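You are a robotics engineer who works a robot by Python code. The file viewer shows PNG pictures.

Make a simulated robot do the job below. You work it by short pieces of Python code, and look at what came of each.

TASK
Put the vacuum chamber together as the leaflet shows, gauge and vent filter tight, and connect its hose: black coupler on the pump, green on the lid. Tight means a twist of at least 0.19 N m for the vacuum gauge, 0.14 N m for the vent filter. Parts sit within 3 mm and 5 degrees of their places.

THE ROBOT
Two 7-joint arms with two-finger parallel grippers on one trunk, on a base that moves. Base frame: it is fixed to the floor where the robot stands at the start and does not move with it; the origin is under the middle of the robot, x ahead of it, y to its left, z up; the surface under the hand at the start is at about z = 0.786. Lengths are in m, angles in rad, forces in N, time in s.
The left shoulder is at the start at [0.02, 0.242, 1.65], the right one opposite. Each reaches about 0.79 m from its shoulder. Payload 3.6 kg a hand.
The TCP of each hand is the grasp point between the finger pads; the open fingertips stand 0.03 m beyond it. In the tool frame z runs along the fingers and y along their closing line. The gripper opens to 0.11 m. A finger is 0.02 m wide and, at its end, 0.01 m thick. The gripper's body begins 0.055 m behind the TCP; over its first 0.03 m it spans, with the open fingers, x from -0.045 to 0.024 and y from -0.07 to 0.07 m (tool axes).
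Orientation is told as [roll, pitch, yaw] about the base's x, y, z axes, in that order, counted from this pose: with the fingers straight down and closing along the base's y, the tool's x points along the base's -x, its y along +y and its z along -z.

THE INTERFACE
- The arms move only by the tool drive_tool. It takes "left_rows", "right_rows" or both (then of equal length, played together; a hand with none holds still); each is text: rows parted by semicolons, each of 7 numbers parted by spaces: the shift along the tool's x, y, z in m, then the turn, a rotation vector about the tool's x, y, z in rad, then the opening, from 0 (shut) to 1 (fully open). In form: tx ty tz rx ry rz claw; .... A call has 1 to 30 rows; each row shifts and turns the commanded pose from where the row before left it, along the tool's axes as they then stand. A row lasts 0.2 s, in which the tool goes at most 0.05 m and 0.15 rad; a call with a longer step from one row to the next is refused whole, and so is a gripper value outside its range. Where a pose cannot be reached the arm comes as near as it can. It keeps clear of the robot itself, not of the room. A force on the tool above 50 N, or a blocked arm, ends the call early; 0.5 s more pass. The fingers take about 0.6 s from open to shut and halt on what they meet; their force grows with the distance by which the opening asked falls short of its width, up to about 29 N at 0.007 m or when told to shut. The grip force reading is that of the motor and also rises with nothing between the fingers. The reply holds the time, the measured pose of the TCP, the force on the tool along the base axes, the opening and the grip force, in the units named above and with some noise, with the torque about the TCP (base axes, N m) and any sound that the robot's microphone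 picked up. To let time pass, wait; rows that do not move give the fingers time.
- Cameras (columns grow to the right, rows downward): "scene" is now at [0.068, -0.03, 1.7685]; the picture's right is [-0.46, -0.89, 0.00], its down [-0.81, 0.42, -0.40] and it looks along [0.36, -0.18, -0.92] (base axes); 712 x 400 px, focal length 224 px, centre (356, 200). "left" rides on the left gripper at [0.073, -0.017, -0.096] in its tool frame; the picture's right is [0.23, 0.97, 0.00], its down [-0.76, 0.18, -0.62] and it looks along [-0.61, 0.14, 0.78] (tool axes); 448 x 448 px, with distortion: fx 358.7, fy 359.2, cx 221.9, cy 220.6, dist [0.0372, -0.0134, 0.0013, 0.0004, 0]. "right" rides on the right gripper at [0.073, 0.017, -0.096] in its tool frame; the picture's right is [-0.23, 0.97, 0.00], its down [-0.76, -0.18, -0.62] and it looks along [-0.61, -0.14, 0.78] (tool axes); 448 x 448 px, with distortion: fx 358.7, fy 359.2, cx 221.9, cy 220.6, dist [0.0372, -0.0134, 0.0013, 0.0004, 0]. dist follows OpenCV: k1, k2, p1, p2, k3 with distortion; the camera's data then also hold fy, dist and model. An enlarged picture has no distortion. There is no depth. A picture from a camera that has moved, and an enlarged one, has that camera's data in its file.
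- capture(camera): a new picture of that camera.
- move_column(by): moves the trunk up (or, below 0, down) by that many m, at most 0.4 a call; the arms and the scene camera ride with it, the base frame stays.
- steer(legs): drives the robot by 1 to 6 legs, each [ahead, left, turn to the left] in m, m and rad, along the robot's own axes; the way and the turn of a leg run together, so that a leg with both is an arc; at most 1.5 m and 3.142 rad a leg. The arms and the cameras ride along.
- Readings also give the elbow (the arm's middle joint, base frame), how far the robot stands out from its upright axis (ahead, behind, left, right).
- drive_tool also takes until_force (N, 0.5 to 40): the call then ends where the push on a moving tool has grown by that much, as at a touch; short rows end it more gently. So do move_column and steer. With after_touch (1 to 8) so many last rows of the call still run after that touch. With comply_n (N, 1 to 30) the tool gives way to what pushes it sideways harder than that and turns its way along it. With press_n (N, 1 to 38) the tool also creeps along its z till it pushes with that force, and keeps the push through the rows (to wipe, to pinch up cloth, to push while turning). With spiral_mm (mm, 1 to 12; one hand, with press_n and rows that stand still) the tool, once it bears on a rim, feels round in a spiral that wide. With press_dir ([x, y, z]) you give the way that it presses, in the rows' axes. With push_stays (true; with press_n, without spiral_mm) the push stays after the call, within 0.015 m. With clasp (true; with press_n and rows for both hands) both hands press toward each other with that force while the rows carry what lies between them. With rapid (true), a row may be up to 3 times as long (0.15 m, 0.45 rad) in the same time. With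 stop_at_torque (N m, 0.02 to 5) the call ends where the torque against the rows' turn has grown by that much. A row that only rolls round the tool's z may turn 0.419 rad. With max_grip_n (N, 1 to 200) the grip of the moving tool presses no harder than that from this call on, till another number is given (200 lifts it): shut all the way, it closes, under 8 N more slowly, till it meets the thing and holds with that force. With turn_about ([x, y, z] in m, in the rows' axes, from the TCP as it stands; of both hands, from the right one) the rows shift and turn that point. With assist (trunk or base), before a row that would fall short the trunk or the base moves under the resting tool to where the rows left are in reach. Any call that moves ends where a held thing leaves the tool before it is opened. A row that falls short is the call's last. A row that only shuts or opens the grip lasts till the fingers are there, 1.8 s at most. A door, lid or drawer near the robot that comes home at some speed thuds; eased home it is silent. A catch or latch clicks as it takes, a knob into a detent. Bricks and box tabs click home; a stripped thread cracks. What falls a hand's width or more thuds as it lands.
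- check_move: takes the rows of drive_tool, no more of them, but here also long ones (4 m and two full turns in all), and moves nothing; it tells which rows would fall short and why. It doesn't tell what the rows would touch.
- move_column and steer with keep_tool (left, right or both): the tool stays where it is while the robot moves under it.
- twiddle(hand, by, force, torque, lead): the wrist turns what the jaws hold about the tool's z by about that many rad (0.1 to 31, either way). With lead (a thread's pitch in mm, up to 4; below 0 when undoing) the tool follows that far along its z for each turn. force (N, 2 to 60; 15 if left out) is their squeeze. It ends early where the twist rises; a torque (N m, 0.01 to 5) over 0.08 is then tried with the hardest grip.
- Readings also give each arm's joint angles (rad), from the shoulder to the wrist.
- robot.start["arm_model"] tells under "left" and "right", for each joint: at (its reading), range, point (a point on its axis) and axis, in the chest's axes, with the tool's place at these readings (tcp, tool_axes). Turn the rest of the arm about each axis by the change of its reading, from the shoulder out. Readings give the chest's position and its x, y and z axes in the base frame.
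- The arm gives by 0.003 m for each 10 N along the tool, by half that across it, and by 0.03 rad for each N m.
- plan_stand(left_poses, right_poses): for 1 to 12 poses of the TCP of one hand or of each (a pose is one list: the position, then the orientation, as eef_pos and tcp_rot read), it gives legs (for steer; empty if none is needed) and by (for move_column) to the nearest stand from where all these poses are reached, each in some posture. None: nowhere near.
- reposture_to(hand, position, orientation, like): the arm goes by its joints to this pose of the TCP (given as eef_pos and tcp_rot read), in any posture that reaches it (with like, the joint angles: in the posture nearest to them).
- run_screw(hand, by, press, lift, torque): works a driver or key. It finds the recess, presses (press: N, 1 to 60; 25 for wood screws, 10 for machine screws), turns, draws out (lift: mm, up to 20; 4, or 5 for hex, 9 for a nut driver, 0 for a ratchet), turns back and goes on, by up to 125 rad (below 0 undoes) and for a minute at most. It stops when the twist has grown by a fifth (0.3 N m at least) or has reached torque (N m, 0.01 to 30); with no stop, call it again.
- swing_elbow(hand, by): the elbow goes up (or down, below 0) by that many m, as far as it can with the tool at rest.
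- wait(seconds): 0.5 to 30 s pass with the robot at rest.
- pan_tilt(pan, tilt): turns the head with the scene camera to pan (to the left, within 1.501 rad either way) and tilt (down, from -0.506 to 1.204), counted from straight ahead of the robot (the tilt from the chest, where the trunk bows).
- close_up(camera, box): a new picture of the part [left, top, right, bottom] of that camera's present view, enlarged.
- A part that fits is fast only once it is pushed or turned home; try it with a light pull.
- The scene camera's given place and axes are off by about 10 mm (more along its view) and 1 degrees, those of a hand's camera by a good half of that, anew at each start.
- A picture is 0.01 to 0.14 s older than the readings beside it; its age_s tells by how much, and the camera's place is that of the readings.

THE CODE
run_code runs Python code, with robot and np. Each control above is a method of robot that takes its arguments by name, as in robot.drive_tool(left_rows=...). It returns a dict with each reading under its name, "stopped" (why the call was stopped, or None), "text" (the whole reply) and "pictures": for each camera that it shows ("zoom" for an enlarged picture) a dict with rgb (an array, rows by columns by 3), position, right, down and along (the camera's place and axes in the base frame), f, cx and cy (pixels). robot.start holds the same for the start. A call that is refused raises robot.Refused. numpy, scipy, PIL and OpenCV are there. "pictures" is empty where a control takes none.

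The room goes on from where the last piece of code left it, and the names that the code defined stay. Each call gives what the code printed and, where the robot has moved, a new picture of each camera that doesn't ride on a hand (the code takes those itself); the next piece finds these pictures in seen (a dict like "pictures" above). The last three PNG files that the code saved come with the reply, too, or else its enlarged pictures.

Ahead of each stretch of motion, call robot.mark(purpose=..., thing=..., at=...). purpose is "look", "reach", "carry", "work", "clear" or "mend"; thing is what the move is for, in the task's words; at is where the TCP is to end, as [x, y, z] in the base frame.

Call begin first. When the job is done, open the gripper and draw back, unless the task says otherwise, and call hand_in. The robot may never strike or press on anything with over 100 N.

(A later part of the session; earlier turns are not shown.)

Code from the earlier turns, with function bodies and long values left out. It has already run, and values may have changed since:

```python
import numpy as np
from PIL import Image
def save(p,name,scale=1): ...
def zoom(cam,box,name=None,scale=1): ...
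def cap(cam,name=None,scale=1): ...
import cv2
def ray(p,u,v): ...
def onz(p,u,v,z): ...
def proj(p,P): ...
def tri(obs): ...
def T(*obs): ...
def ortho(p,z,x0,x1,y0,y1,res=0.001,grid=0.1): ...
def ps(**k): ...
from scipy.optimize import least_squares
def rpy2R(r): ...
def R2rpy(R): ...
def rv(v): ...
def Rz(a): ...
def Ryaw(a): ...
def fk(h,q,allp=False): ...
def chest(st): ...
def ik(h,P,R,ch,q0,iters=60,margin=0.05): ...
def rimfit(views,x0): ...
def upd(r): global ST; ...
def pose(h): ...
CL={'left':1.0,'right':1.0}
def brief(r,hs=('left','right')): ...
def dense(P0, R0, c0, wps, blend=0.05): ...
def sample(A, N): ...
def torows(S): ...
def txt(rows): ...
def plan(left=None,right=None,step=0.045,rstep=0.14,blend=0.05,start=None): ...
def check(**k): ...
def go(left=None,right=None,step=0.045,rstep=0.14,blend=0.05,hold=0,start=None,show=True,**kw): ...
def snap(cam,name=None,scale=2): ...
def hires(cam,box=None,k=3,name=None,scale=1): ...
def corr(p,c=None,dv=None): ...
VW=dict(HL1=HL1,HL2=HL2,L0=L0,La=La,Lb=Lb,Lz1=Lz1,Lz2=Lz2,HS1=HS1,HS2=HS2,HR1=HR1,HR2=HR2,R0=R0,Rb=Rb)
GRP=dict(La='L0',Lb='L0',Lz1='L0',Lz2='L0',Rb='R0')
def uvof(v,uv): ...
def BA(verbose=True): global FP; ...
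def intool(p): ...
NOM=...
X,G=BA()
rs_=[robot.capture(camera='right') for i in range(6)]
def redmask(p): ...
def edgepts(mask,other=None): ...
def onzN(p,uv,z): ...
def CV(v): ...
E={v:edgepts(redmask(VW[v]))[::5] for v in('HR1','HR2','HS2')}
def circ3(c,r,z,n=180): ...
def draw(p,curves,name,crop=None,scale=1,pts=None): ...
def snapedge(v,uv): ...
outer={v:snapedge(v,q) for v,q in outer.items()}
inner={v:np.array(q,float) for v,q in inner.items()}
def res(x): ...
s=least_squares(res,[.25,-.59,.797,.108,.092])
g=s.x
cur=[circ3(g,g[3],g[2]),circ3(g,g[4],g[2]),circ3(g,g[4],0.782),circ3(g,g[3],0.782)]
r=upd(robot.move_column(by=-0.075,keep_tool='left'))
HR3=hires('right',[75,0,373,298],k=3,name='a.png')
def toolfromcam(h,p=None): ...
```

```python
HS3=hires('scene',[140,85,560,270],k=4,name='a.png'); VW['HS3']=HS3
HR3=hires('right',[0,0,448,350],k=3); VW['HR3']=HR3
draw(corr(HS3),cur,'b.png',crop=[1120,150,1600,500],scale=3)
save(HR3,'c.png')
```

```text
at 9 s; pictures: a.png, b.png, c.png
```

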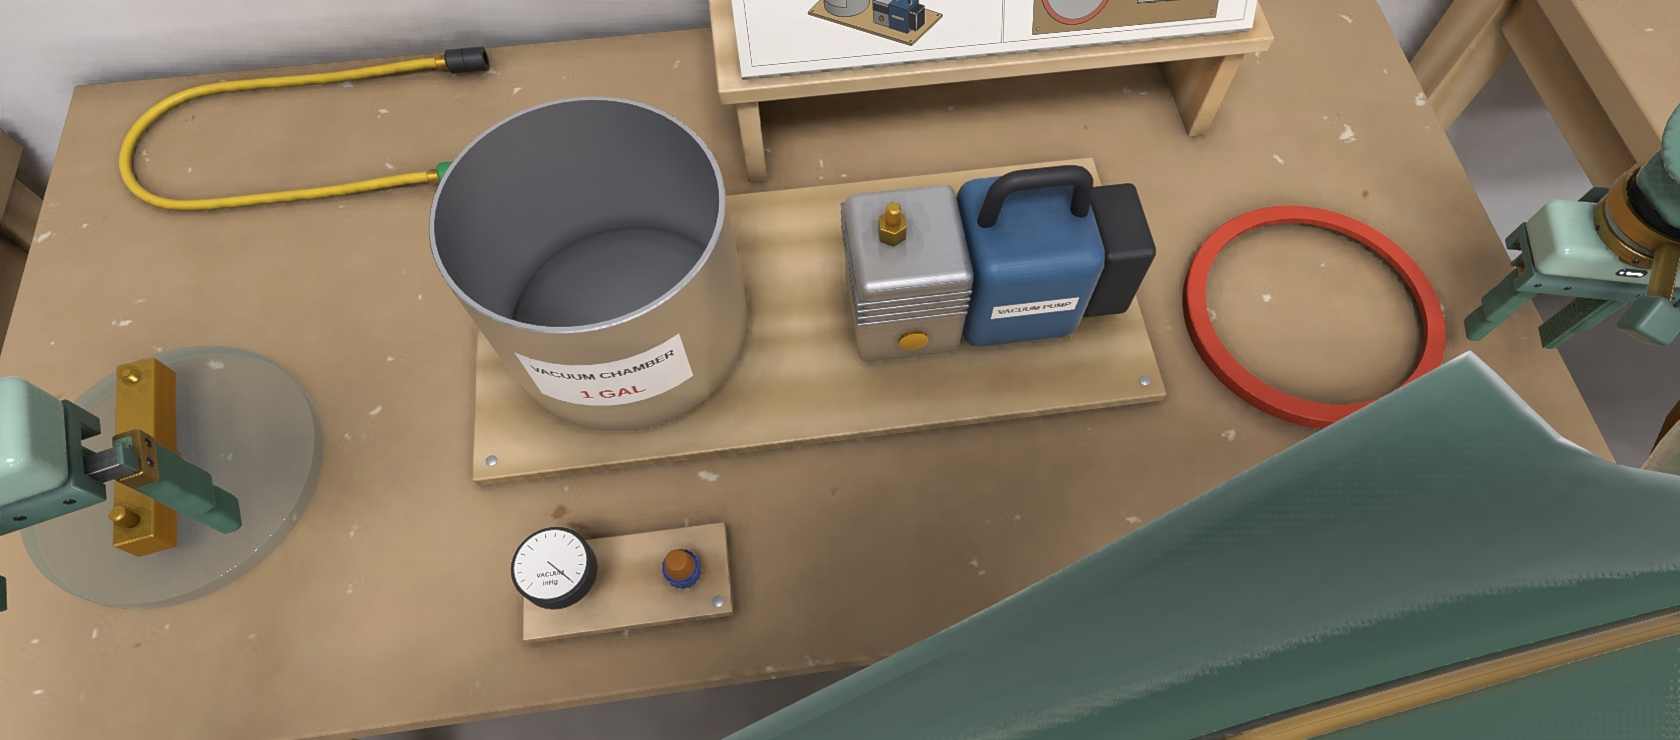

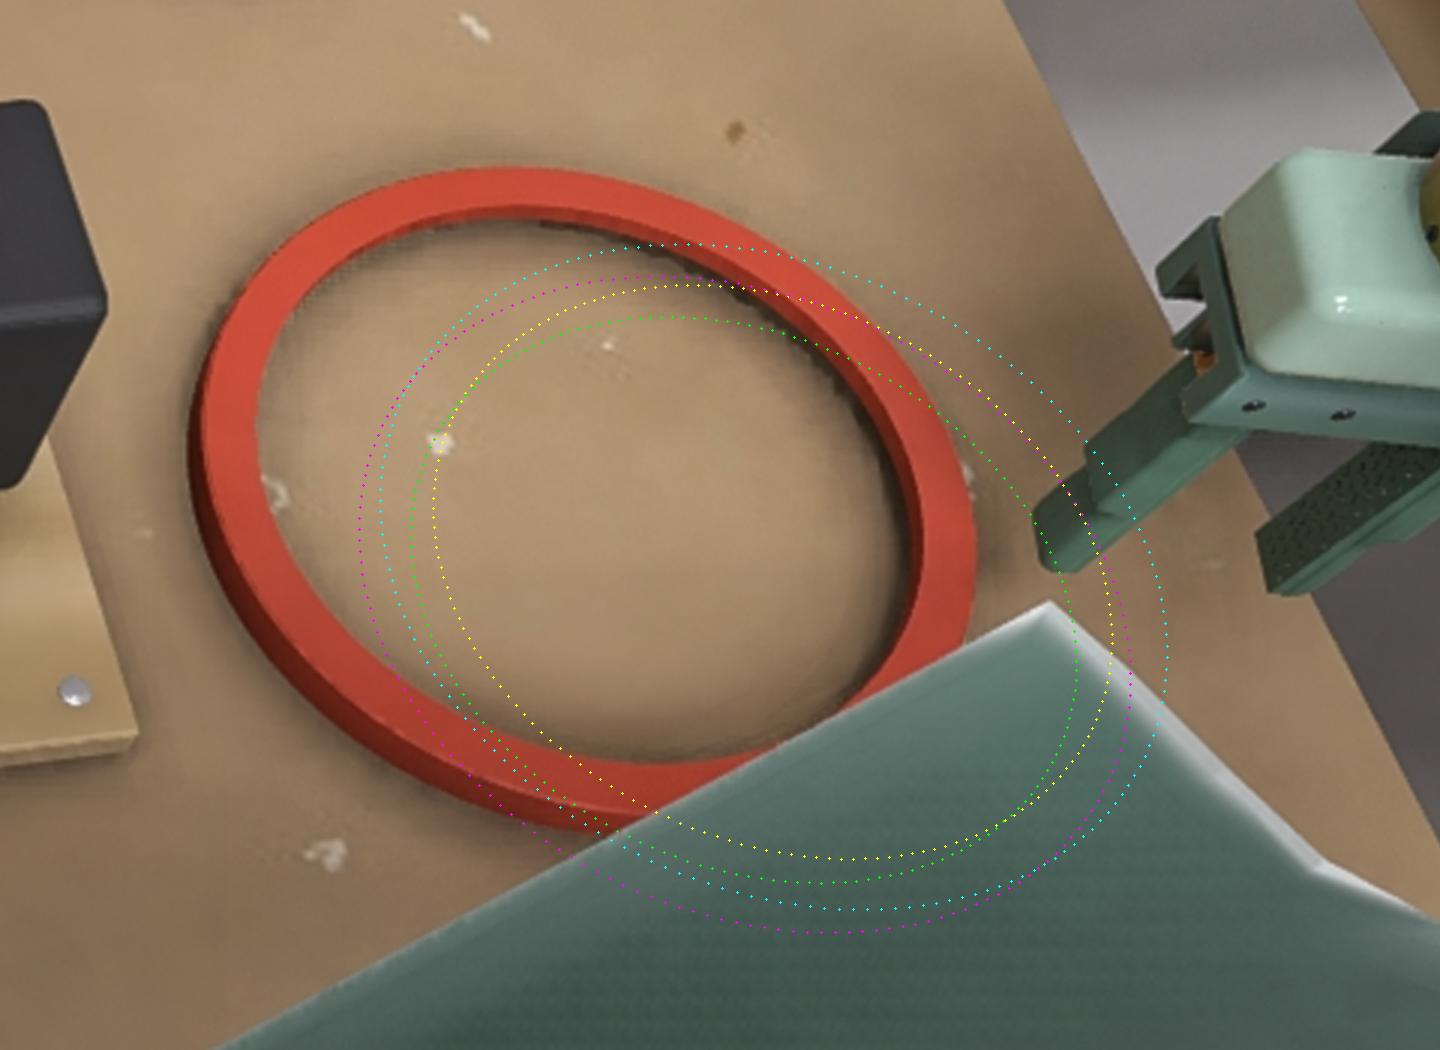

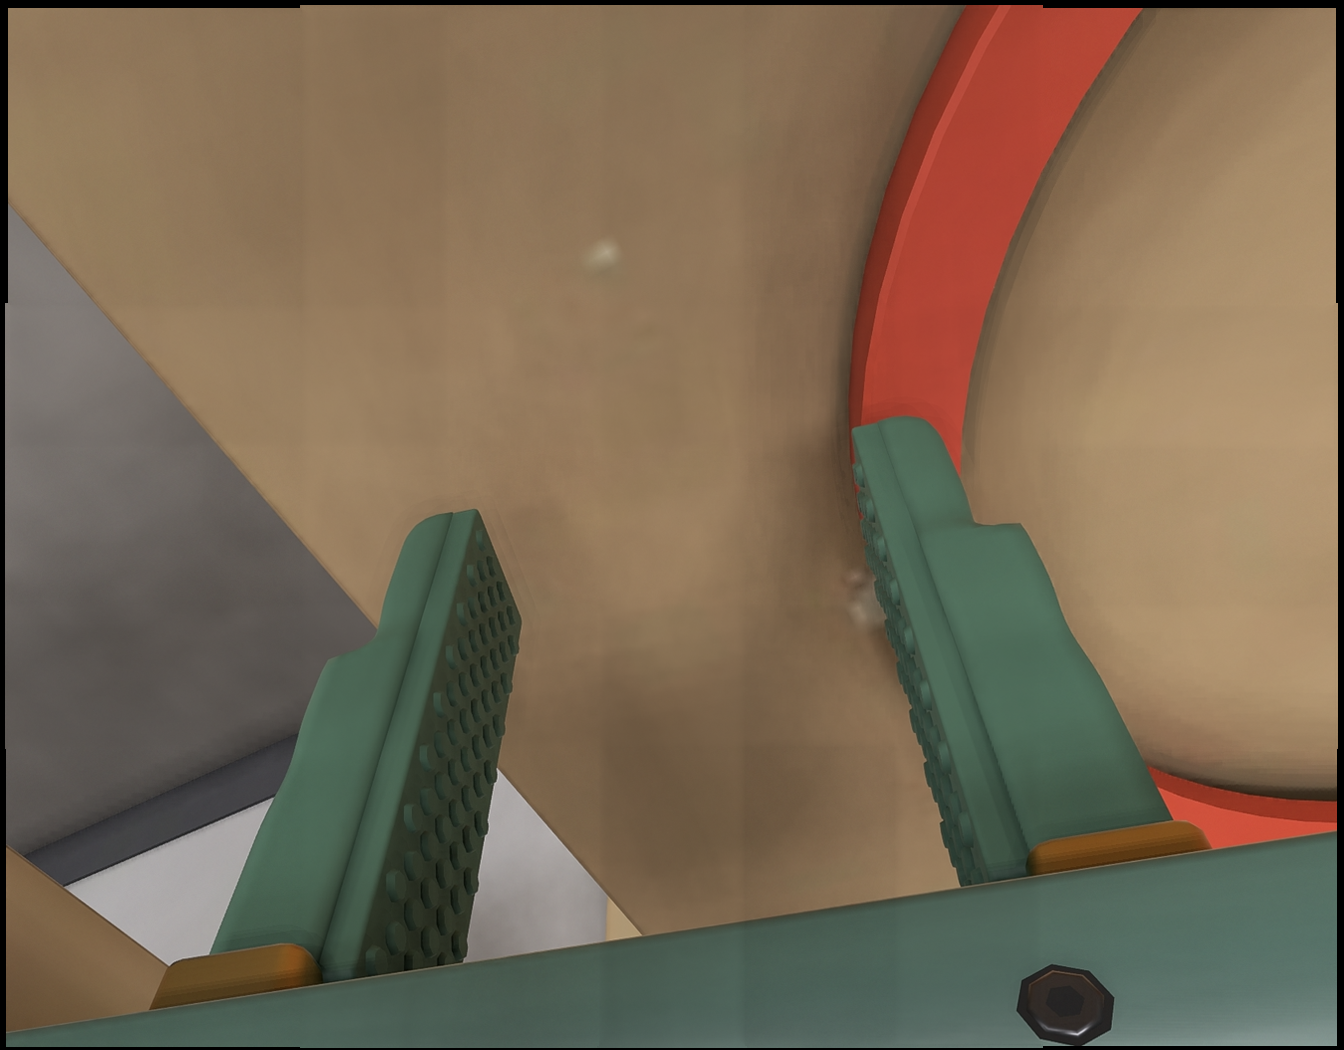

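```python
def fitc(p,uv,z,r,x0):
    P=onzN(p,uv,z); s=least_squares(lambda x:np.hypot(P[:,0]-x[0],P[:,1]-x[1])-r,x0); return s.x,np.std(s.fun)
inn=[(1143,8),(1080,95),(1030,185),(990,290),(966,400),(962,450),(1260,818),(1330,822)]
out=[(997,8),(935,130),(895,240),(868,340),(862,410)]
p=corr(HR3)
Pi=onzN(p,inn,0.797); Po=onzN(p,out,0.797)
s=least_squares(lambda x:np.r_[np.hypot(*(Pi[:,:2]-x[:2]).T)-0.0924,np.hypot(*(Po[:,:2]-x[:2]).T)-x[2]],[.27,-.56,.107]); print(s.x,s.fun)
g2=s.x
cur=[circ3(g2,g2[2],.797),circ3(g2,.0924,.797),circ3(g2,g2[2],0.782)]
draw(p,cur,'a.png'); draw(corr(HS3),cur,'b.png',crop=[1120,150,1600,500],scale=3)
rim=np.array([(583,195),(660,225),(695,297),(660,375),(570,410),(490,392),(452,315),(490,232)],float)
def rimpts(p,c,r,z,n=90,w=7):
    # bright rim ridge along normals of the projected circle
    g=cv2.GaussianBlur(p['rgb'].astype(np.float32),(0,0),0.8); gb=g[...,2]
    A=proj(p,circ3(c,r,z,n+1)[:-1]); B=proj(p,circ3(c,r+0.001,z,n+1)[:-1]); out=[]
    for a,b in zip(A,B):
        d=(b-a); ts=np.linspace(-w,w,w*20+1); q=(a[None]+ts[:,None]*d[None]).astype(np.float32)
        if q.min()<8 or q[:,0].max()>g.shape[1]-8 or q[:,1].max()>g.shape[0]-8: continue
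        v=cv2.remap(gb,q[None,:,0],q[None,:,1],cv2.INTER_LINEAR)[0]; dv=np.gradient(v)
        i=np.argmax(dv); out.append(q[i])   # inner edge: dark inside to bright rim
    return np.array(out)
RV={'HS1':CV('HS1'),'HS2':CV('HS2'),'HS3':corr(HS3),'Lb':CV('Lb')}
RP={v:rimpts(p,[.5465,-.041],.098,.95) for v,p in RV.items()}
def res(x): return np.concatenate([np.hypot(*(onzN(RV[v],RP[v],x[2])[:,:2]-x[:2]).T)-x[3] for v in RV])
s=least_squares(res,[.545,-.04,.95,.098],loss='cauchy',f_scale=0.0005); print('pot inner',s.x,np.median(np.abs(s.fun)))
pot=s.x
for v in RV: 
    P=onzN(RV[v],RP[v],pot[2]); s=least_squares(lambda x:np.hypot(*(P[:,:2]-x[:2]).T)-x[2],[.545,-.04,.098],loss='cauchy',f_scale=0.0005); print(v,s.x)
draw(RV['Lb'],[circ3(pot,pot[3],pot[2]),circ3(pot,pot[3]+.003,pot[2])],'c.png',scale=3)
```

```text
[ 0.2828 -0.5742  0.1074] [ 0.0001  0.0005  0.0005  0.0001 -0.0004 -0.0007  0.0006  0.      0.0002  0.0001 -0.0001  0.0001 -0.0004]
pot inner [ 0.5455 -0.0478  0.9437  0.0961] 0.00043475308256193945
HS1 [ 0.5456 -0.0478  0.0961]
HS2 [ 0.5457 -0.0477  0.0961]
HS3 [ 0.5455 -0.0481  0.0961]
Lb [ 0.5525 -0.043   0.1042]
at 9 s; pictures: a.png, b.png, c.png
```

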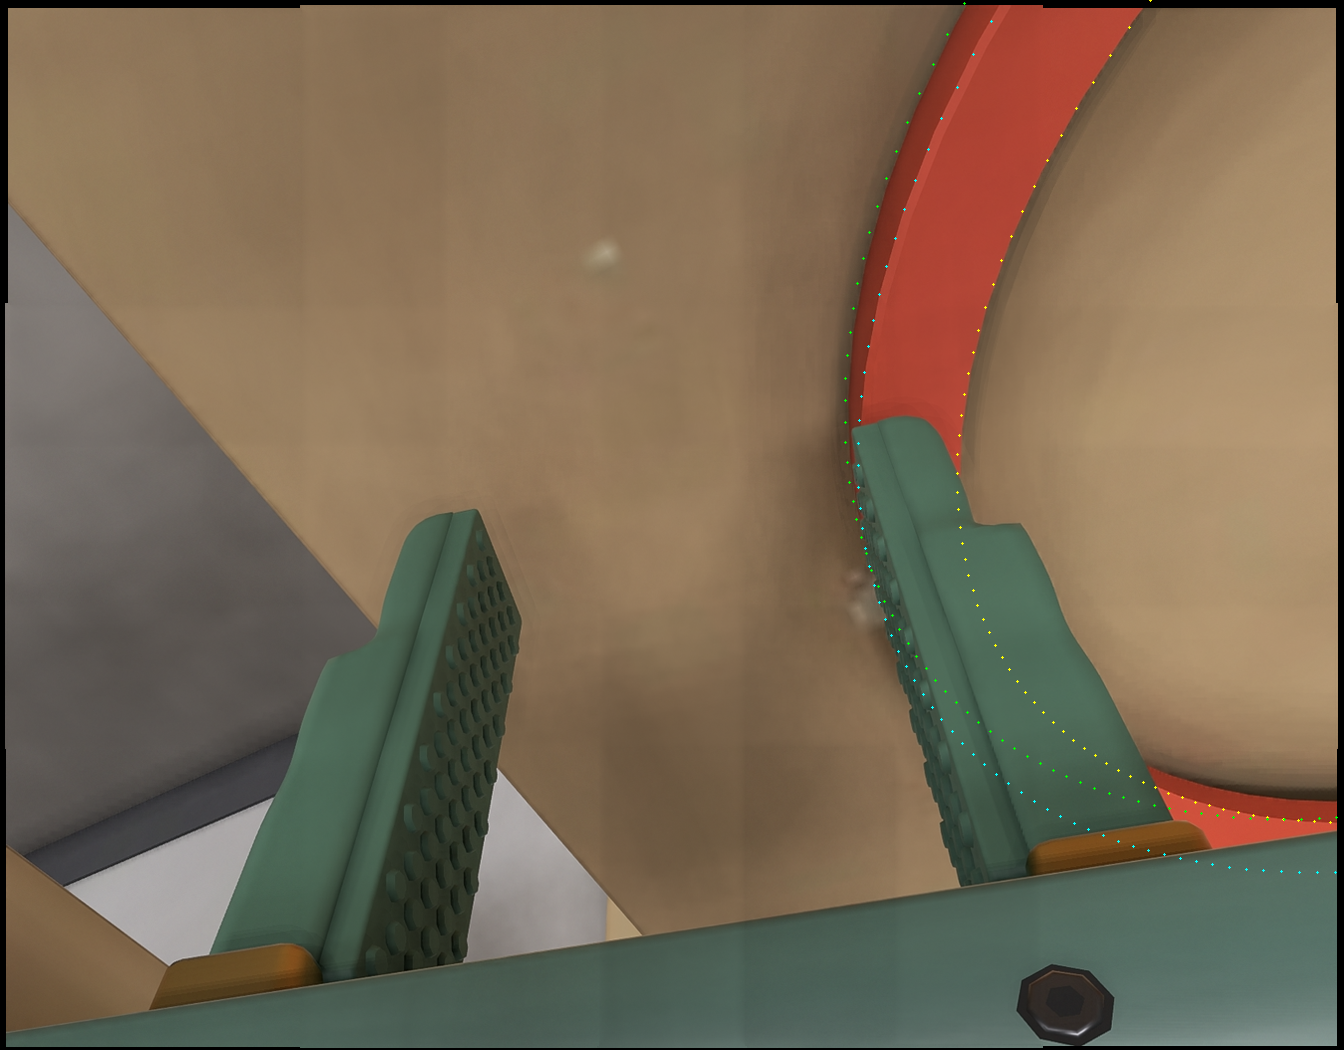

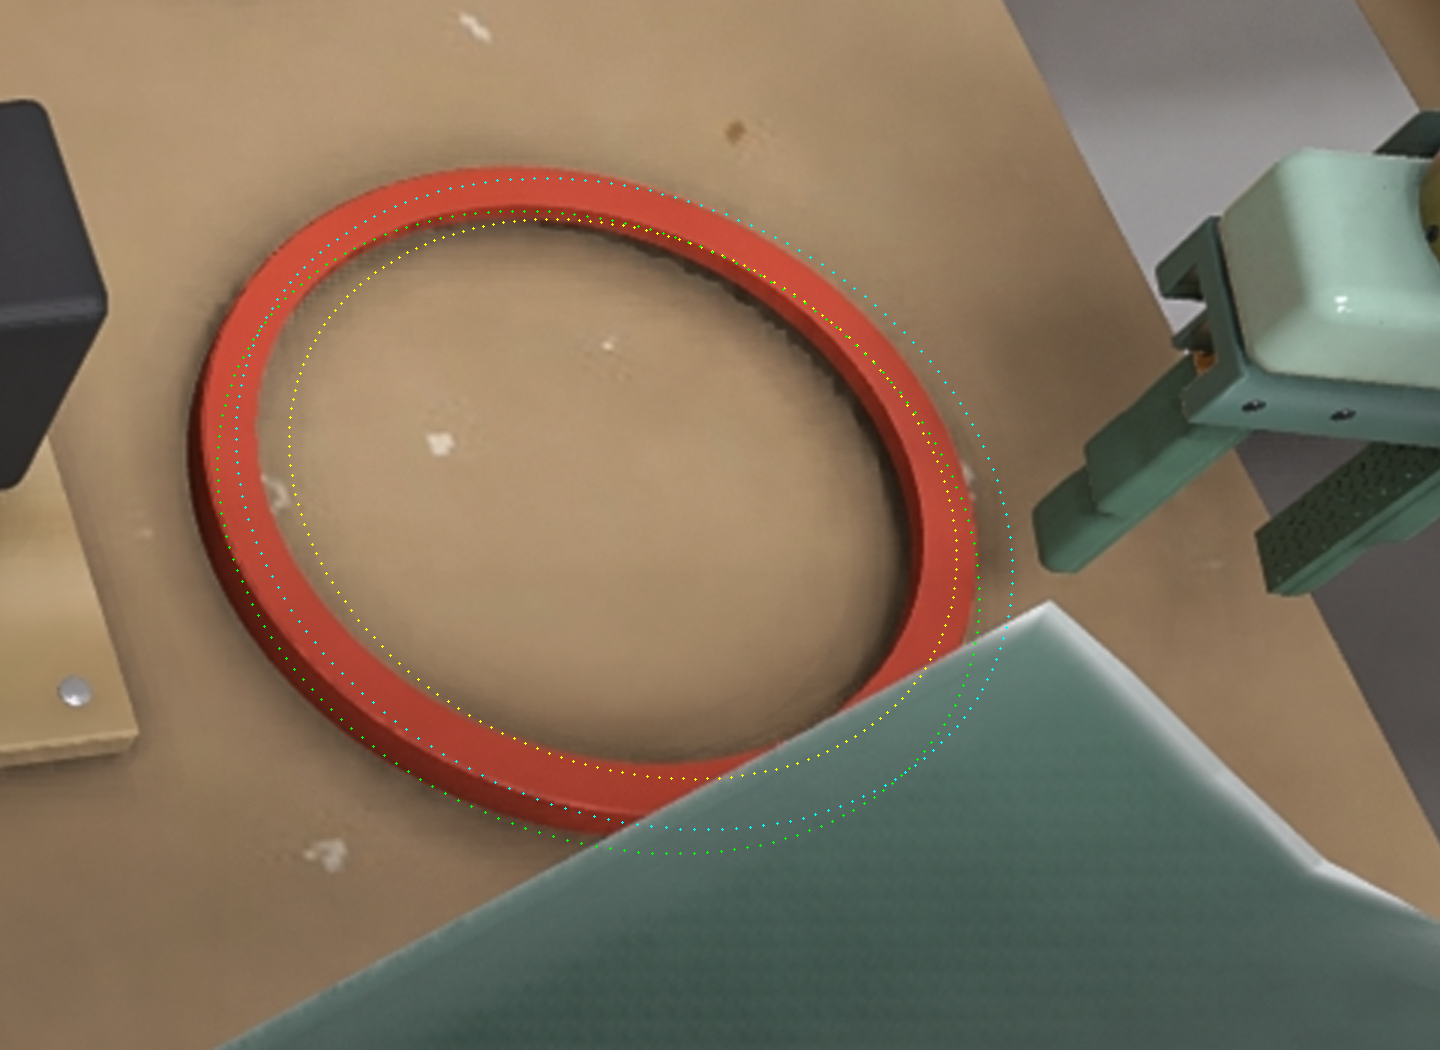

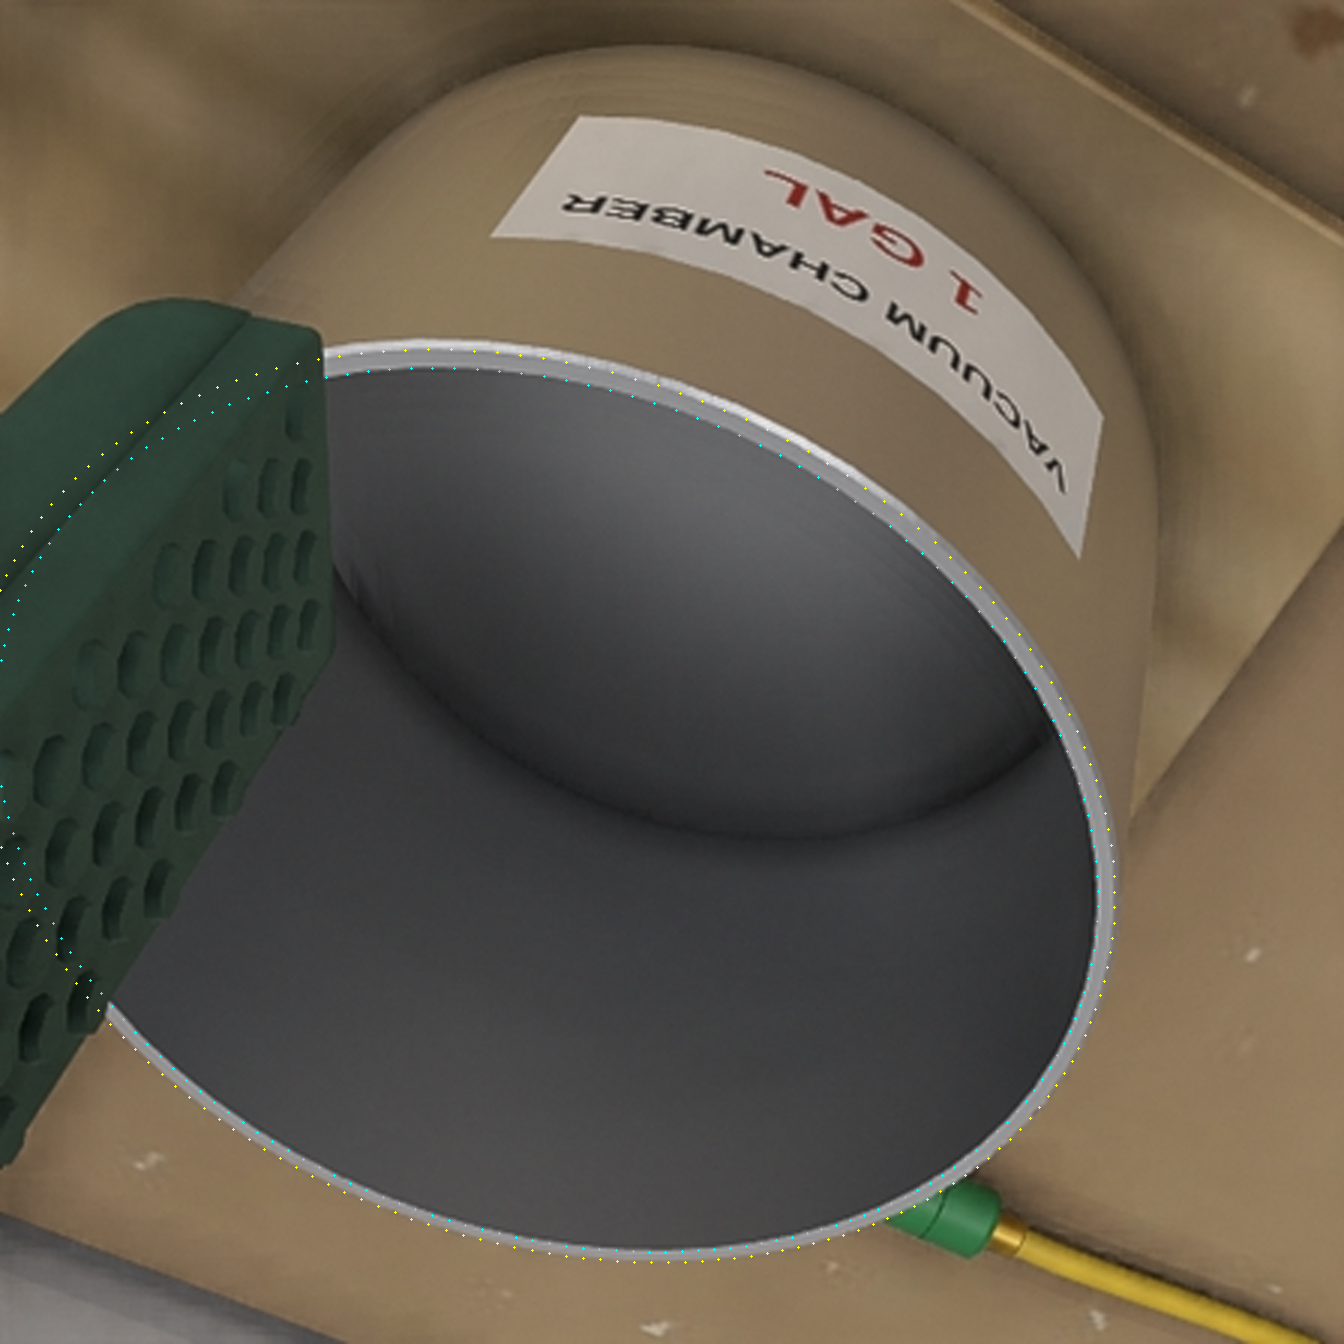

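```python
for n in('tbig','tw2','tw4','tbrown','tspot','screwNR','tw1'):
    print(n,X[n],proj(corr(HR3),X[n])[0],proj(corr(HS3),X[n])[0], (proj(corr(HS3),X[n])[0]-[1120,150])*3)
print(onz(corr(HR3),603,256,.782),onz(corr(HS3),1120+1215/3,150+565/3,.782))
HS3b=hires('scene',[420,120,540,210],k=6); HR3b=zoom('right',[150,0,448,298]); HR3b['cam']='right'
draw(corr(HS3b),cur,'a.png',scale=2); draw(corr(HR3b),cur,'b.png',scale=2)
```

```text
tbig [ 0.2432 -0.6727  0.7818] [886.6258 587.9873] [1436.3135  310.8209] [948.9405 482.4628]
tw2 [ 0.3214 -0.5494  0.7818] [1791.9558  387.4077] [1266.7194  298.7992] [440.1581 446.3977]
tw4 [ 0.3267 -0.6151  0.7818] [1403.7618  645.3099] [1322.0152  265.3522] [606.0455 346.0567]
tbrown [ 0.3704 -0.7014  0.7818] [1136.6917  947.539 ] [1364.7933  194.6143] [734.3799 133.843 ]
tspot [ 0.3295 -0.4946  0.7818] [2258.1948  151.8327] [1210.2152  316.5931] [270.6455 499.7792]
screwNR [ 0.3002 -0.3993  0.7975] [ 4114.7124 -1056.1879] [1144.2986  379.4644] [ 72.8959 688.3932]
tw1 [ 0.4402 -0.6562  0.7818] [1446.4982  979.8079] [1278.3405  159.6025] [475.0216  28.8074]
[ 0.1662 -0.6618  0.782 ] [ 0.1867 -0.721   0.782 ]
at 9 s; pictures: a.png, b.png
```

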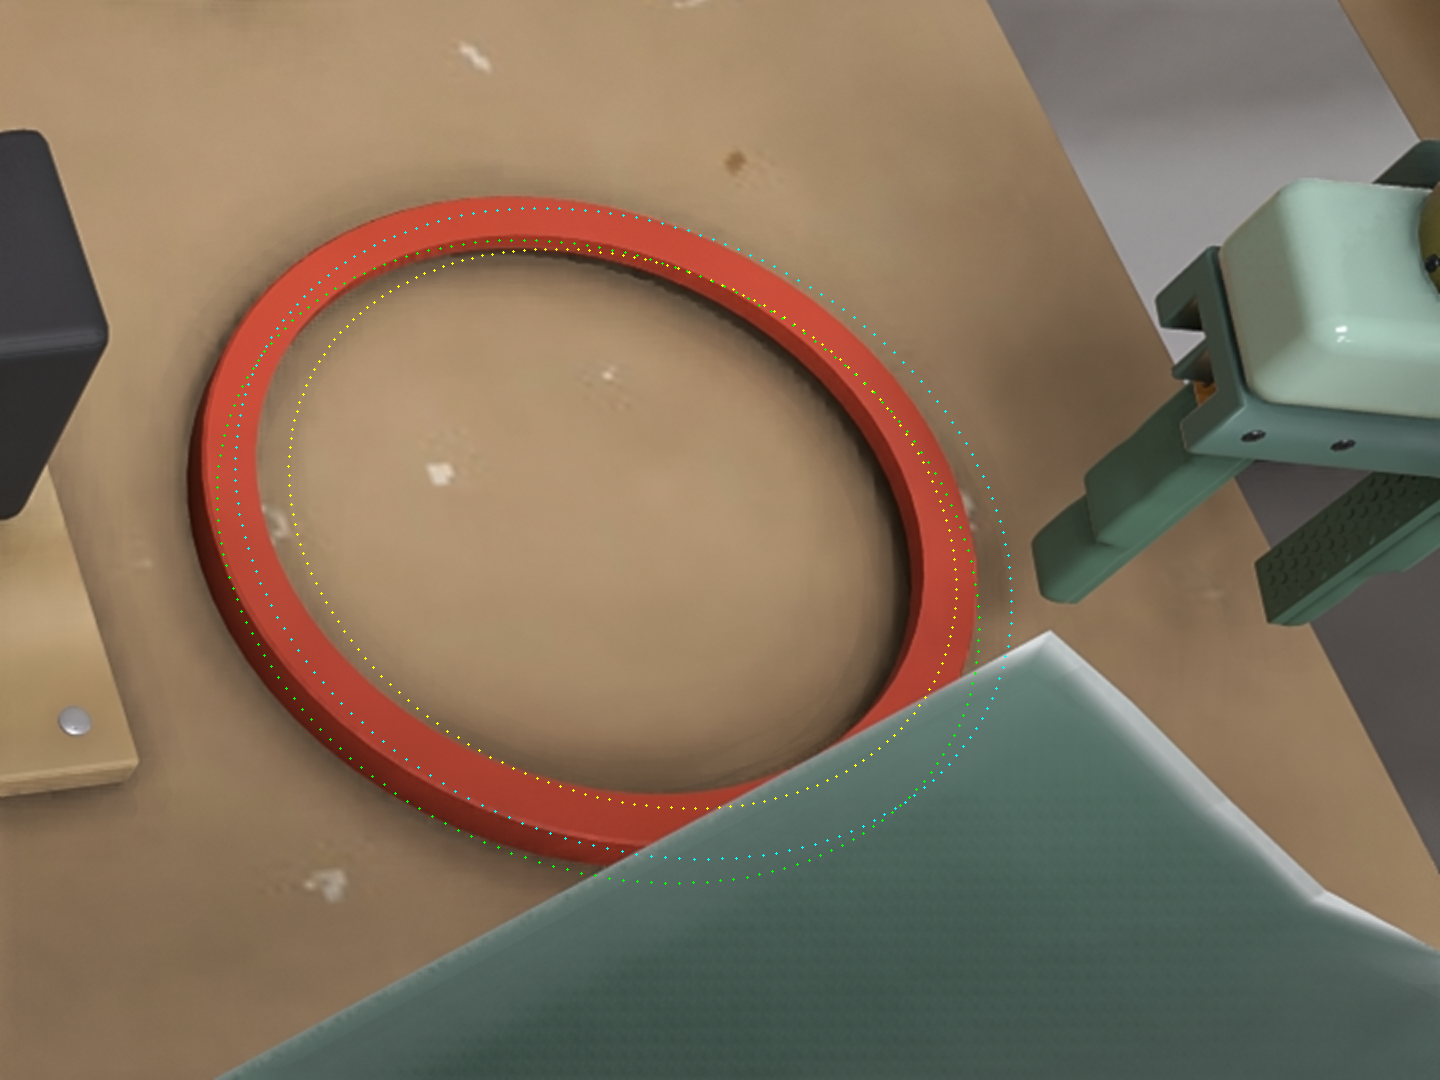

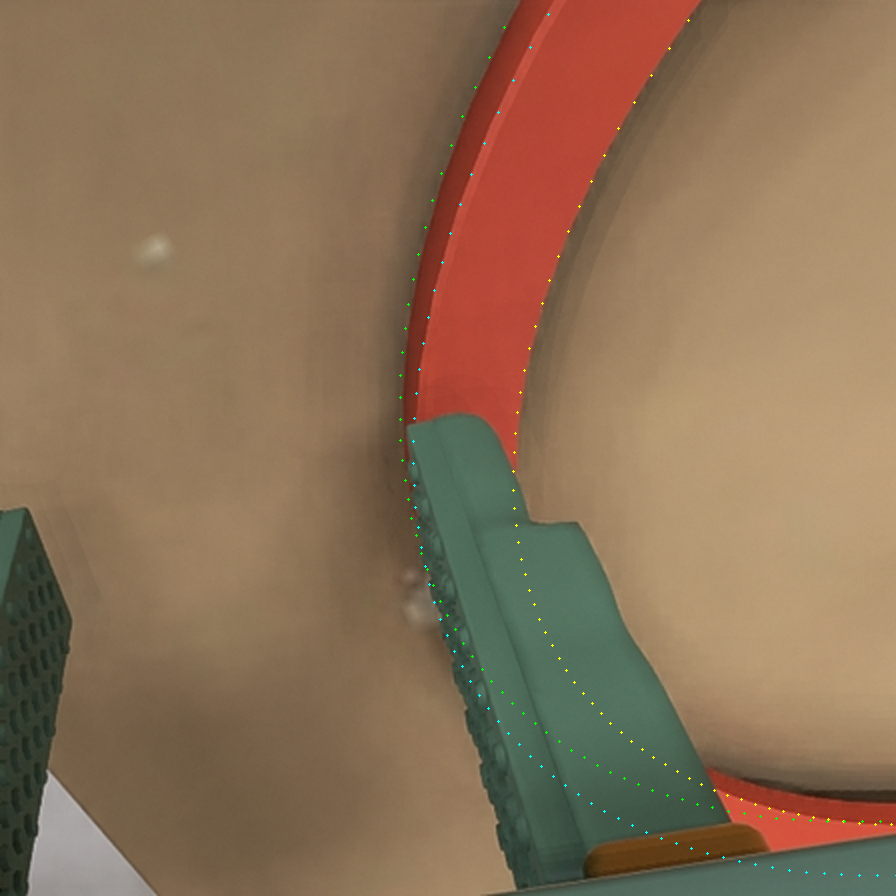

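```python
print(robot.capture(camera='right')['pictures']['right']['age_s'],robot.capture(camera='scene')['pictures']['scene']['age_s'])
r=upd(robot.wait(seconds=0.5)); brief(r)
HS3b=hires('scene',[420,120,540,210],k=6); HR3=hires('right',[150,0,448,300],k=3)
draw(corr(HS3b),cur,'a.png',scale=2); draw(corr(HR3),cur,'b.png')
for h in('left','right'):
    P,R=toolfromcam(h); print(h,P,R2rpy(R))
```

```text
0.048 0.024
t 9.0 stopped: None
  left p [0.4196, 0.2619, 0.9902] rot [-0.004, -0.001, -0.096] F [0.8, -0.3, -0.8] M [0.0, 0.02, -0.03] gap 0.1101 gf 0.1 q [0.468, 0.503, -0.389, 1.857, 1.799, -2.677, 1.56]
  right p [0.1904, -0.6734, 0.8444] rot [0.001, 0.001, -0.603] F [-0.1, -0.4, -0.1] M [-0.01, 0.0, 0.01] gap 0.0493 gf 0.0 q [-0.377, 0.939, 0.353, 1.11, 1.511, -1.421, 0.387]
left [0.4201 0.2602 0.9914] [-0.0053 -0.0029 -0.096 ]
right [ 0.1916 -0.6743  0.8455] [ 0.0014  0.0014 -0.6009]
at 9 s; pictures: scene, a.png, b.png
```

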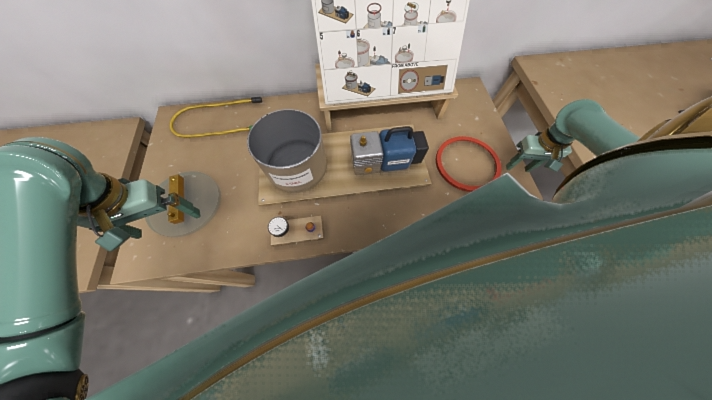

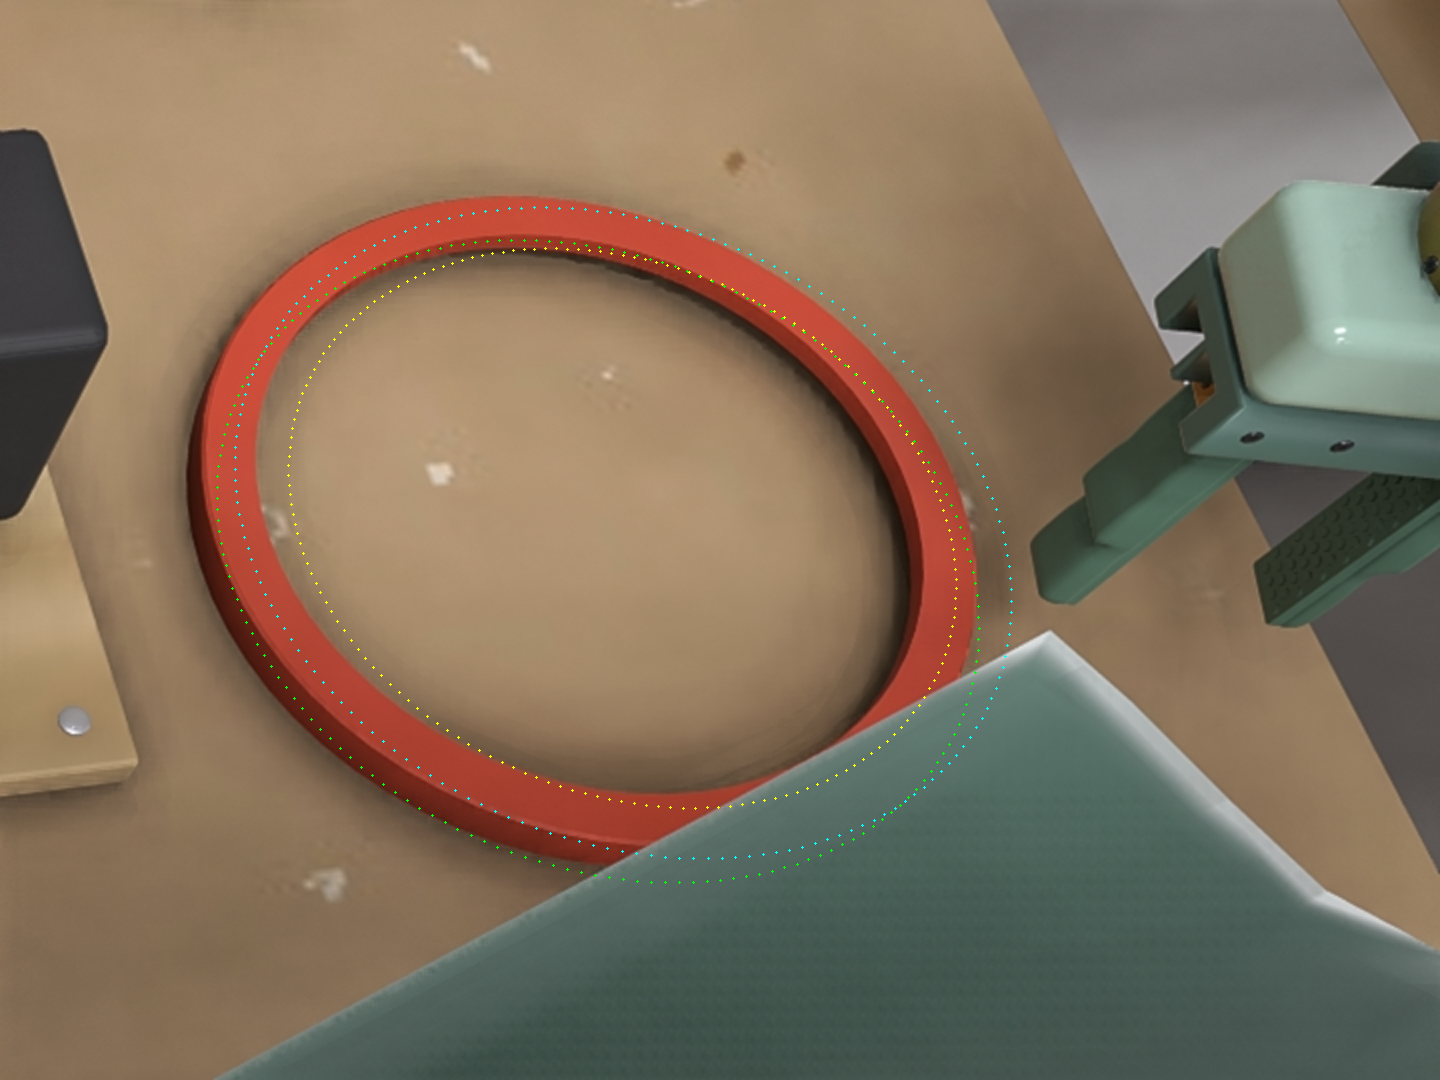

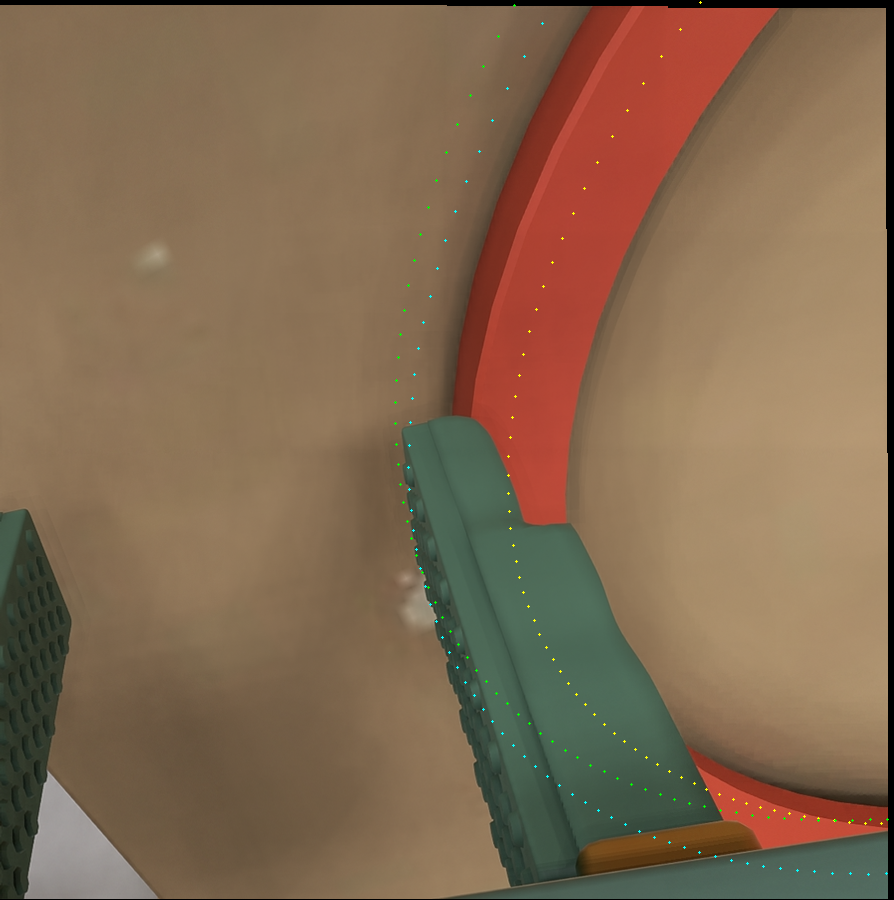

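```python
inn=[(778,8),(690,130),(630,240),(585,350),(568,450),(567,510),(810,819),(880,826)]
out=[(632,8),(552,140),(500,260),(478,350),(471,410)]
p=corr(HR3)
Pi=onzN(p,inn,0.797); Po=onzN(p,out,0.797)
s=least_squares(lambda x:np.r_[np.hypot(*(Pi[:,:2]-x[:2]).T)-0.0924,np.hypot(*(Po[:,:2]-x[:2]).T)-x[2]],[.27,-.56,.107]); print(s.x,s.fun)
print(fitc(corr(HS3b),np.array([(525,235),(260,440),(400,700),(650,792),(920,540),(780,325)])/2,.797,.0924,[.29,-.57]))
g2=s.x
psi=-0.6
gp=g2[:2]-0.0997*np.array([-np.sin(psi),np.cos(psi)]); print(gp)
robot.mark(purpose='reach',thing='gasket',at=[float(gp[0]),float(gp[1]),0.817])
r=go(right=[([gp[0],gp[1],0.845],Ryaw(psi),0.36),([gp[0],gp[1],0.826],Ryaw(psi),0.36)],step=0.02,blend=0.012)
HR4=hires('right',[75,0,373,298],k=3); 
cur=[circ3(g2,g2[2],.797),circ3(g2,.0924,.797),circ3(g2,g2[2],0.782)]
draw(corr(HR4),cur,'a.png')
```

```text
[ 0.2906 -0.5697  0.1079] [ 0.0003  0.0002  0.0001  0.0003 -0.0003 -0.0007  0.0009 -0.0003 -0.0002  0.0003  0.0005  0.     -0.0006]
(array([ 0.2905, -0.5695]), np.float64(0.0004339719039698684))
[ 0.2343 -0.652 ]
5 rows
t 10.7 stopped: None
  right p [0.2345, -0.6535, 0.8258] rot [0.001, 0.004, -0.598] F [-0.4, 0.3, 0.3] M [0.01, 0.01, -0.02] gap 0.0403 gf 0.1 q [-0.168, 0.909, 0.19, 1.04, 1.438, -1.424, 0.438]
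  >> right joints allow a turn about the tool's z of: [2.618, -3.316]
  err right [ 0.0002 -0.0015 -0.0002] [0.0031 0.0027 0.002 ]
at 11 s; pictures: scene, a.png
```

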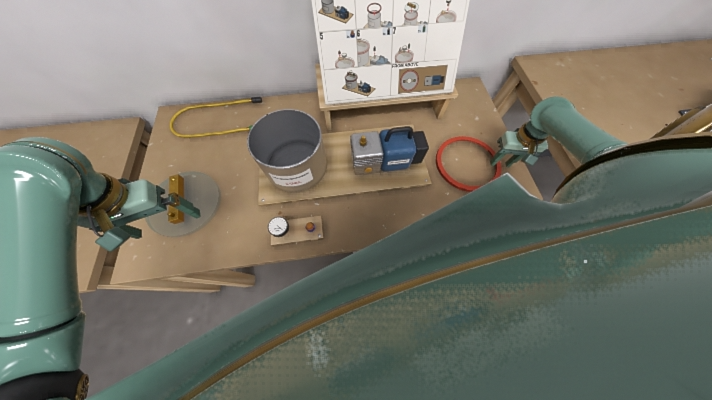

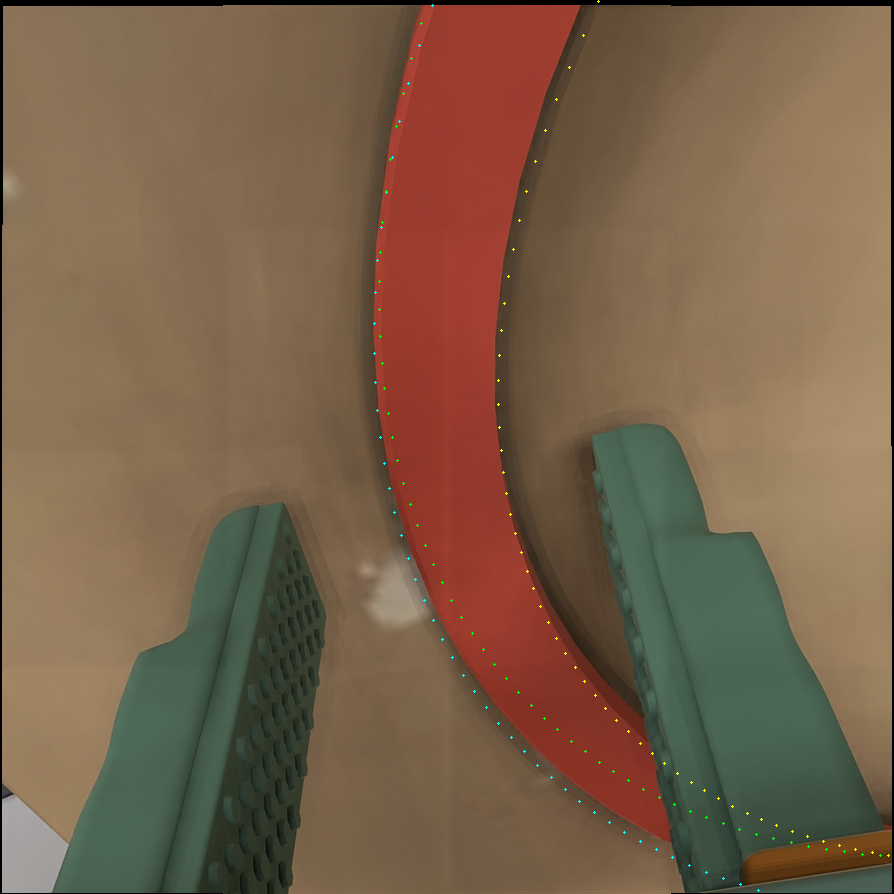

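```python
def rows_(h,rows,show=True,**kw):
    r=upd(robot.drive_tool(**{h+'_rows':txt(rows)},**kw)); CL[h]=float(rows[-1][6])
    if show: brief(r,[h])
    return r
r=rows_('right',[[0,0.0003,0.004,0,0,0,0.3]]*3+[[0,0,0.002,0,0,0,0.3]]*3,until_force=2.5)
P,R=toolfromcam('right'); print(P,R2rpy(R))
```

```text
t 12.7 stopped: stopped in row 6 (right hand): the force on the tool changed by as much as was asked; the commanded pose now lies on the row's line, as far along as the tool got
  right p [0.2351, -0.6512, 0.8097] rot [0.001, -0.006, -0.596] F [0.2, 1.2, 0.8] M [-0.02, 0.06, -0.05] gap 0.033 gf 0.0 q [-0.122, 0.881, 0.164, 0.979, 1.4, -1.379, 0.393]
  >> right joints allow a turn about the tool's z of: [2.618, -3.316]
  >> stopped in row 6 (right hand): the force on the tool changed by as much as was asked; the commanded pose now lies on the row's line, as far along as the tool got
[ 0.2351 -0.6516  0.8088] [ 0.001  -0.0022 -0.5984]
at 13 s; pictures: scene
```

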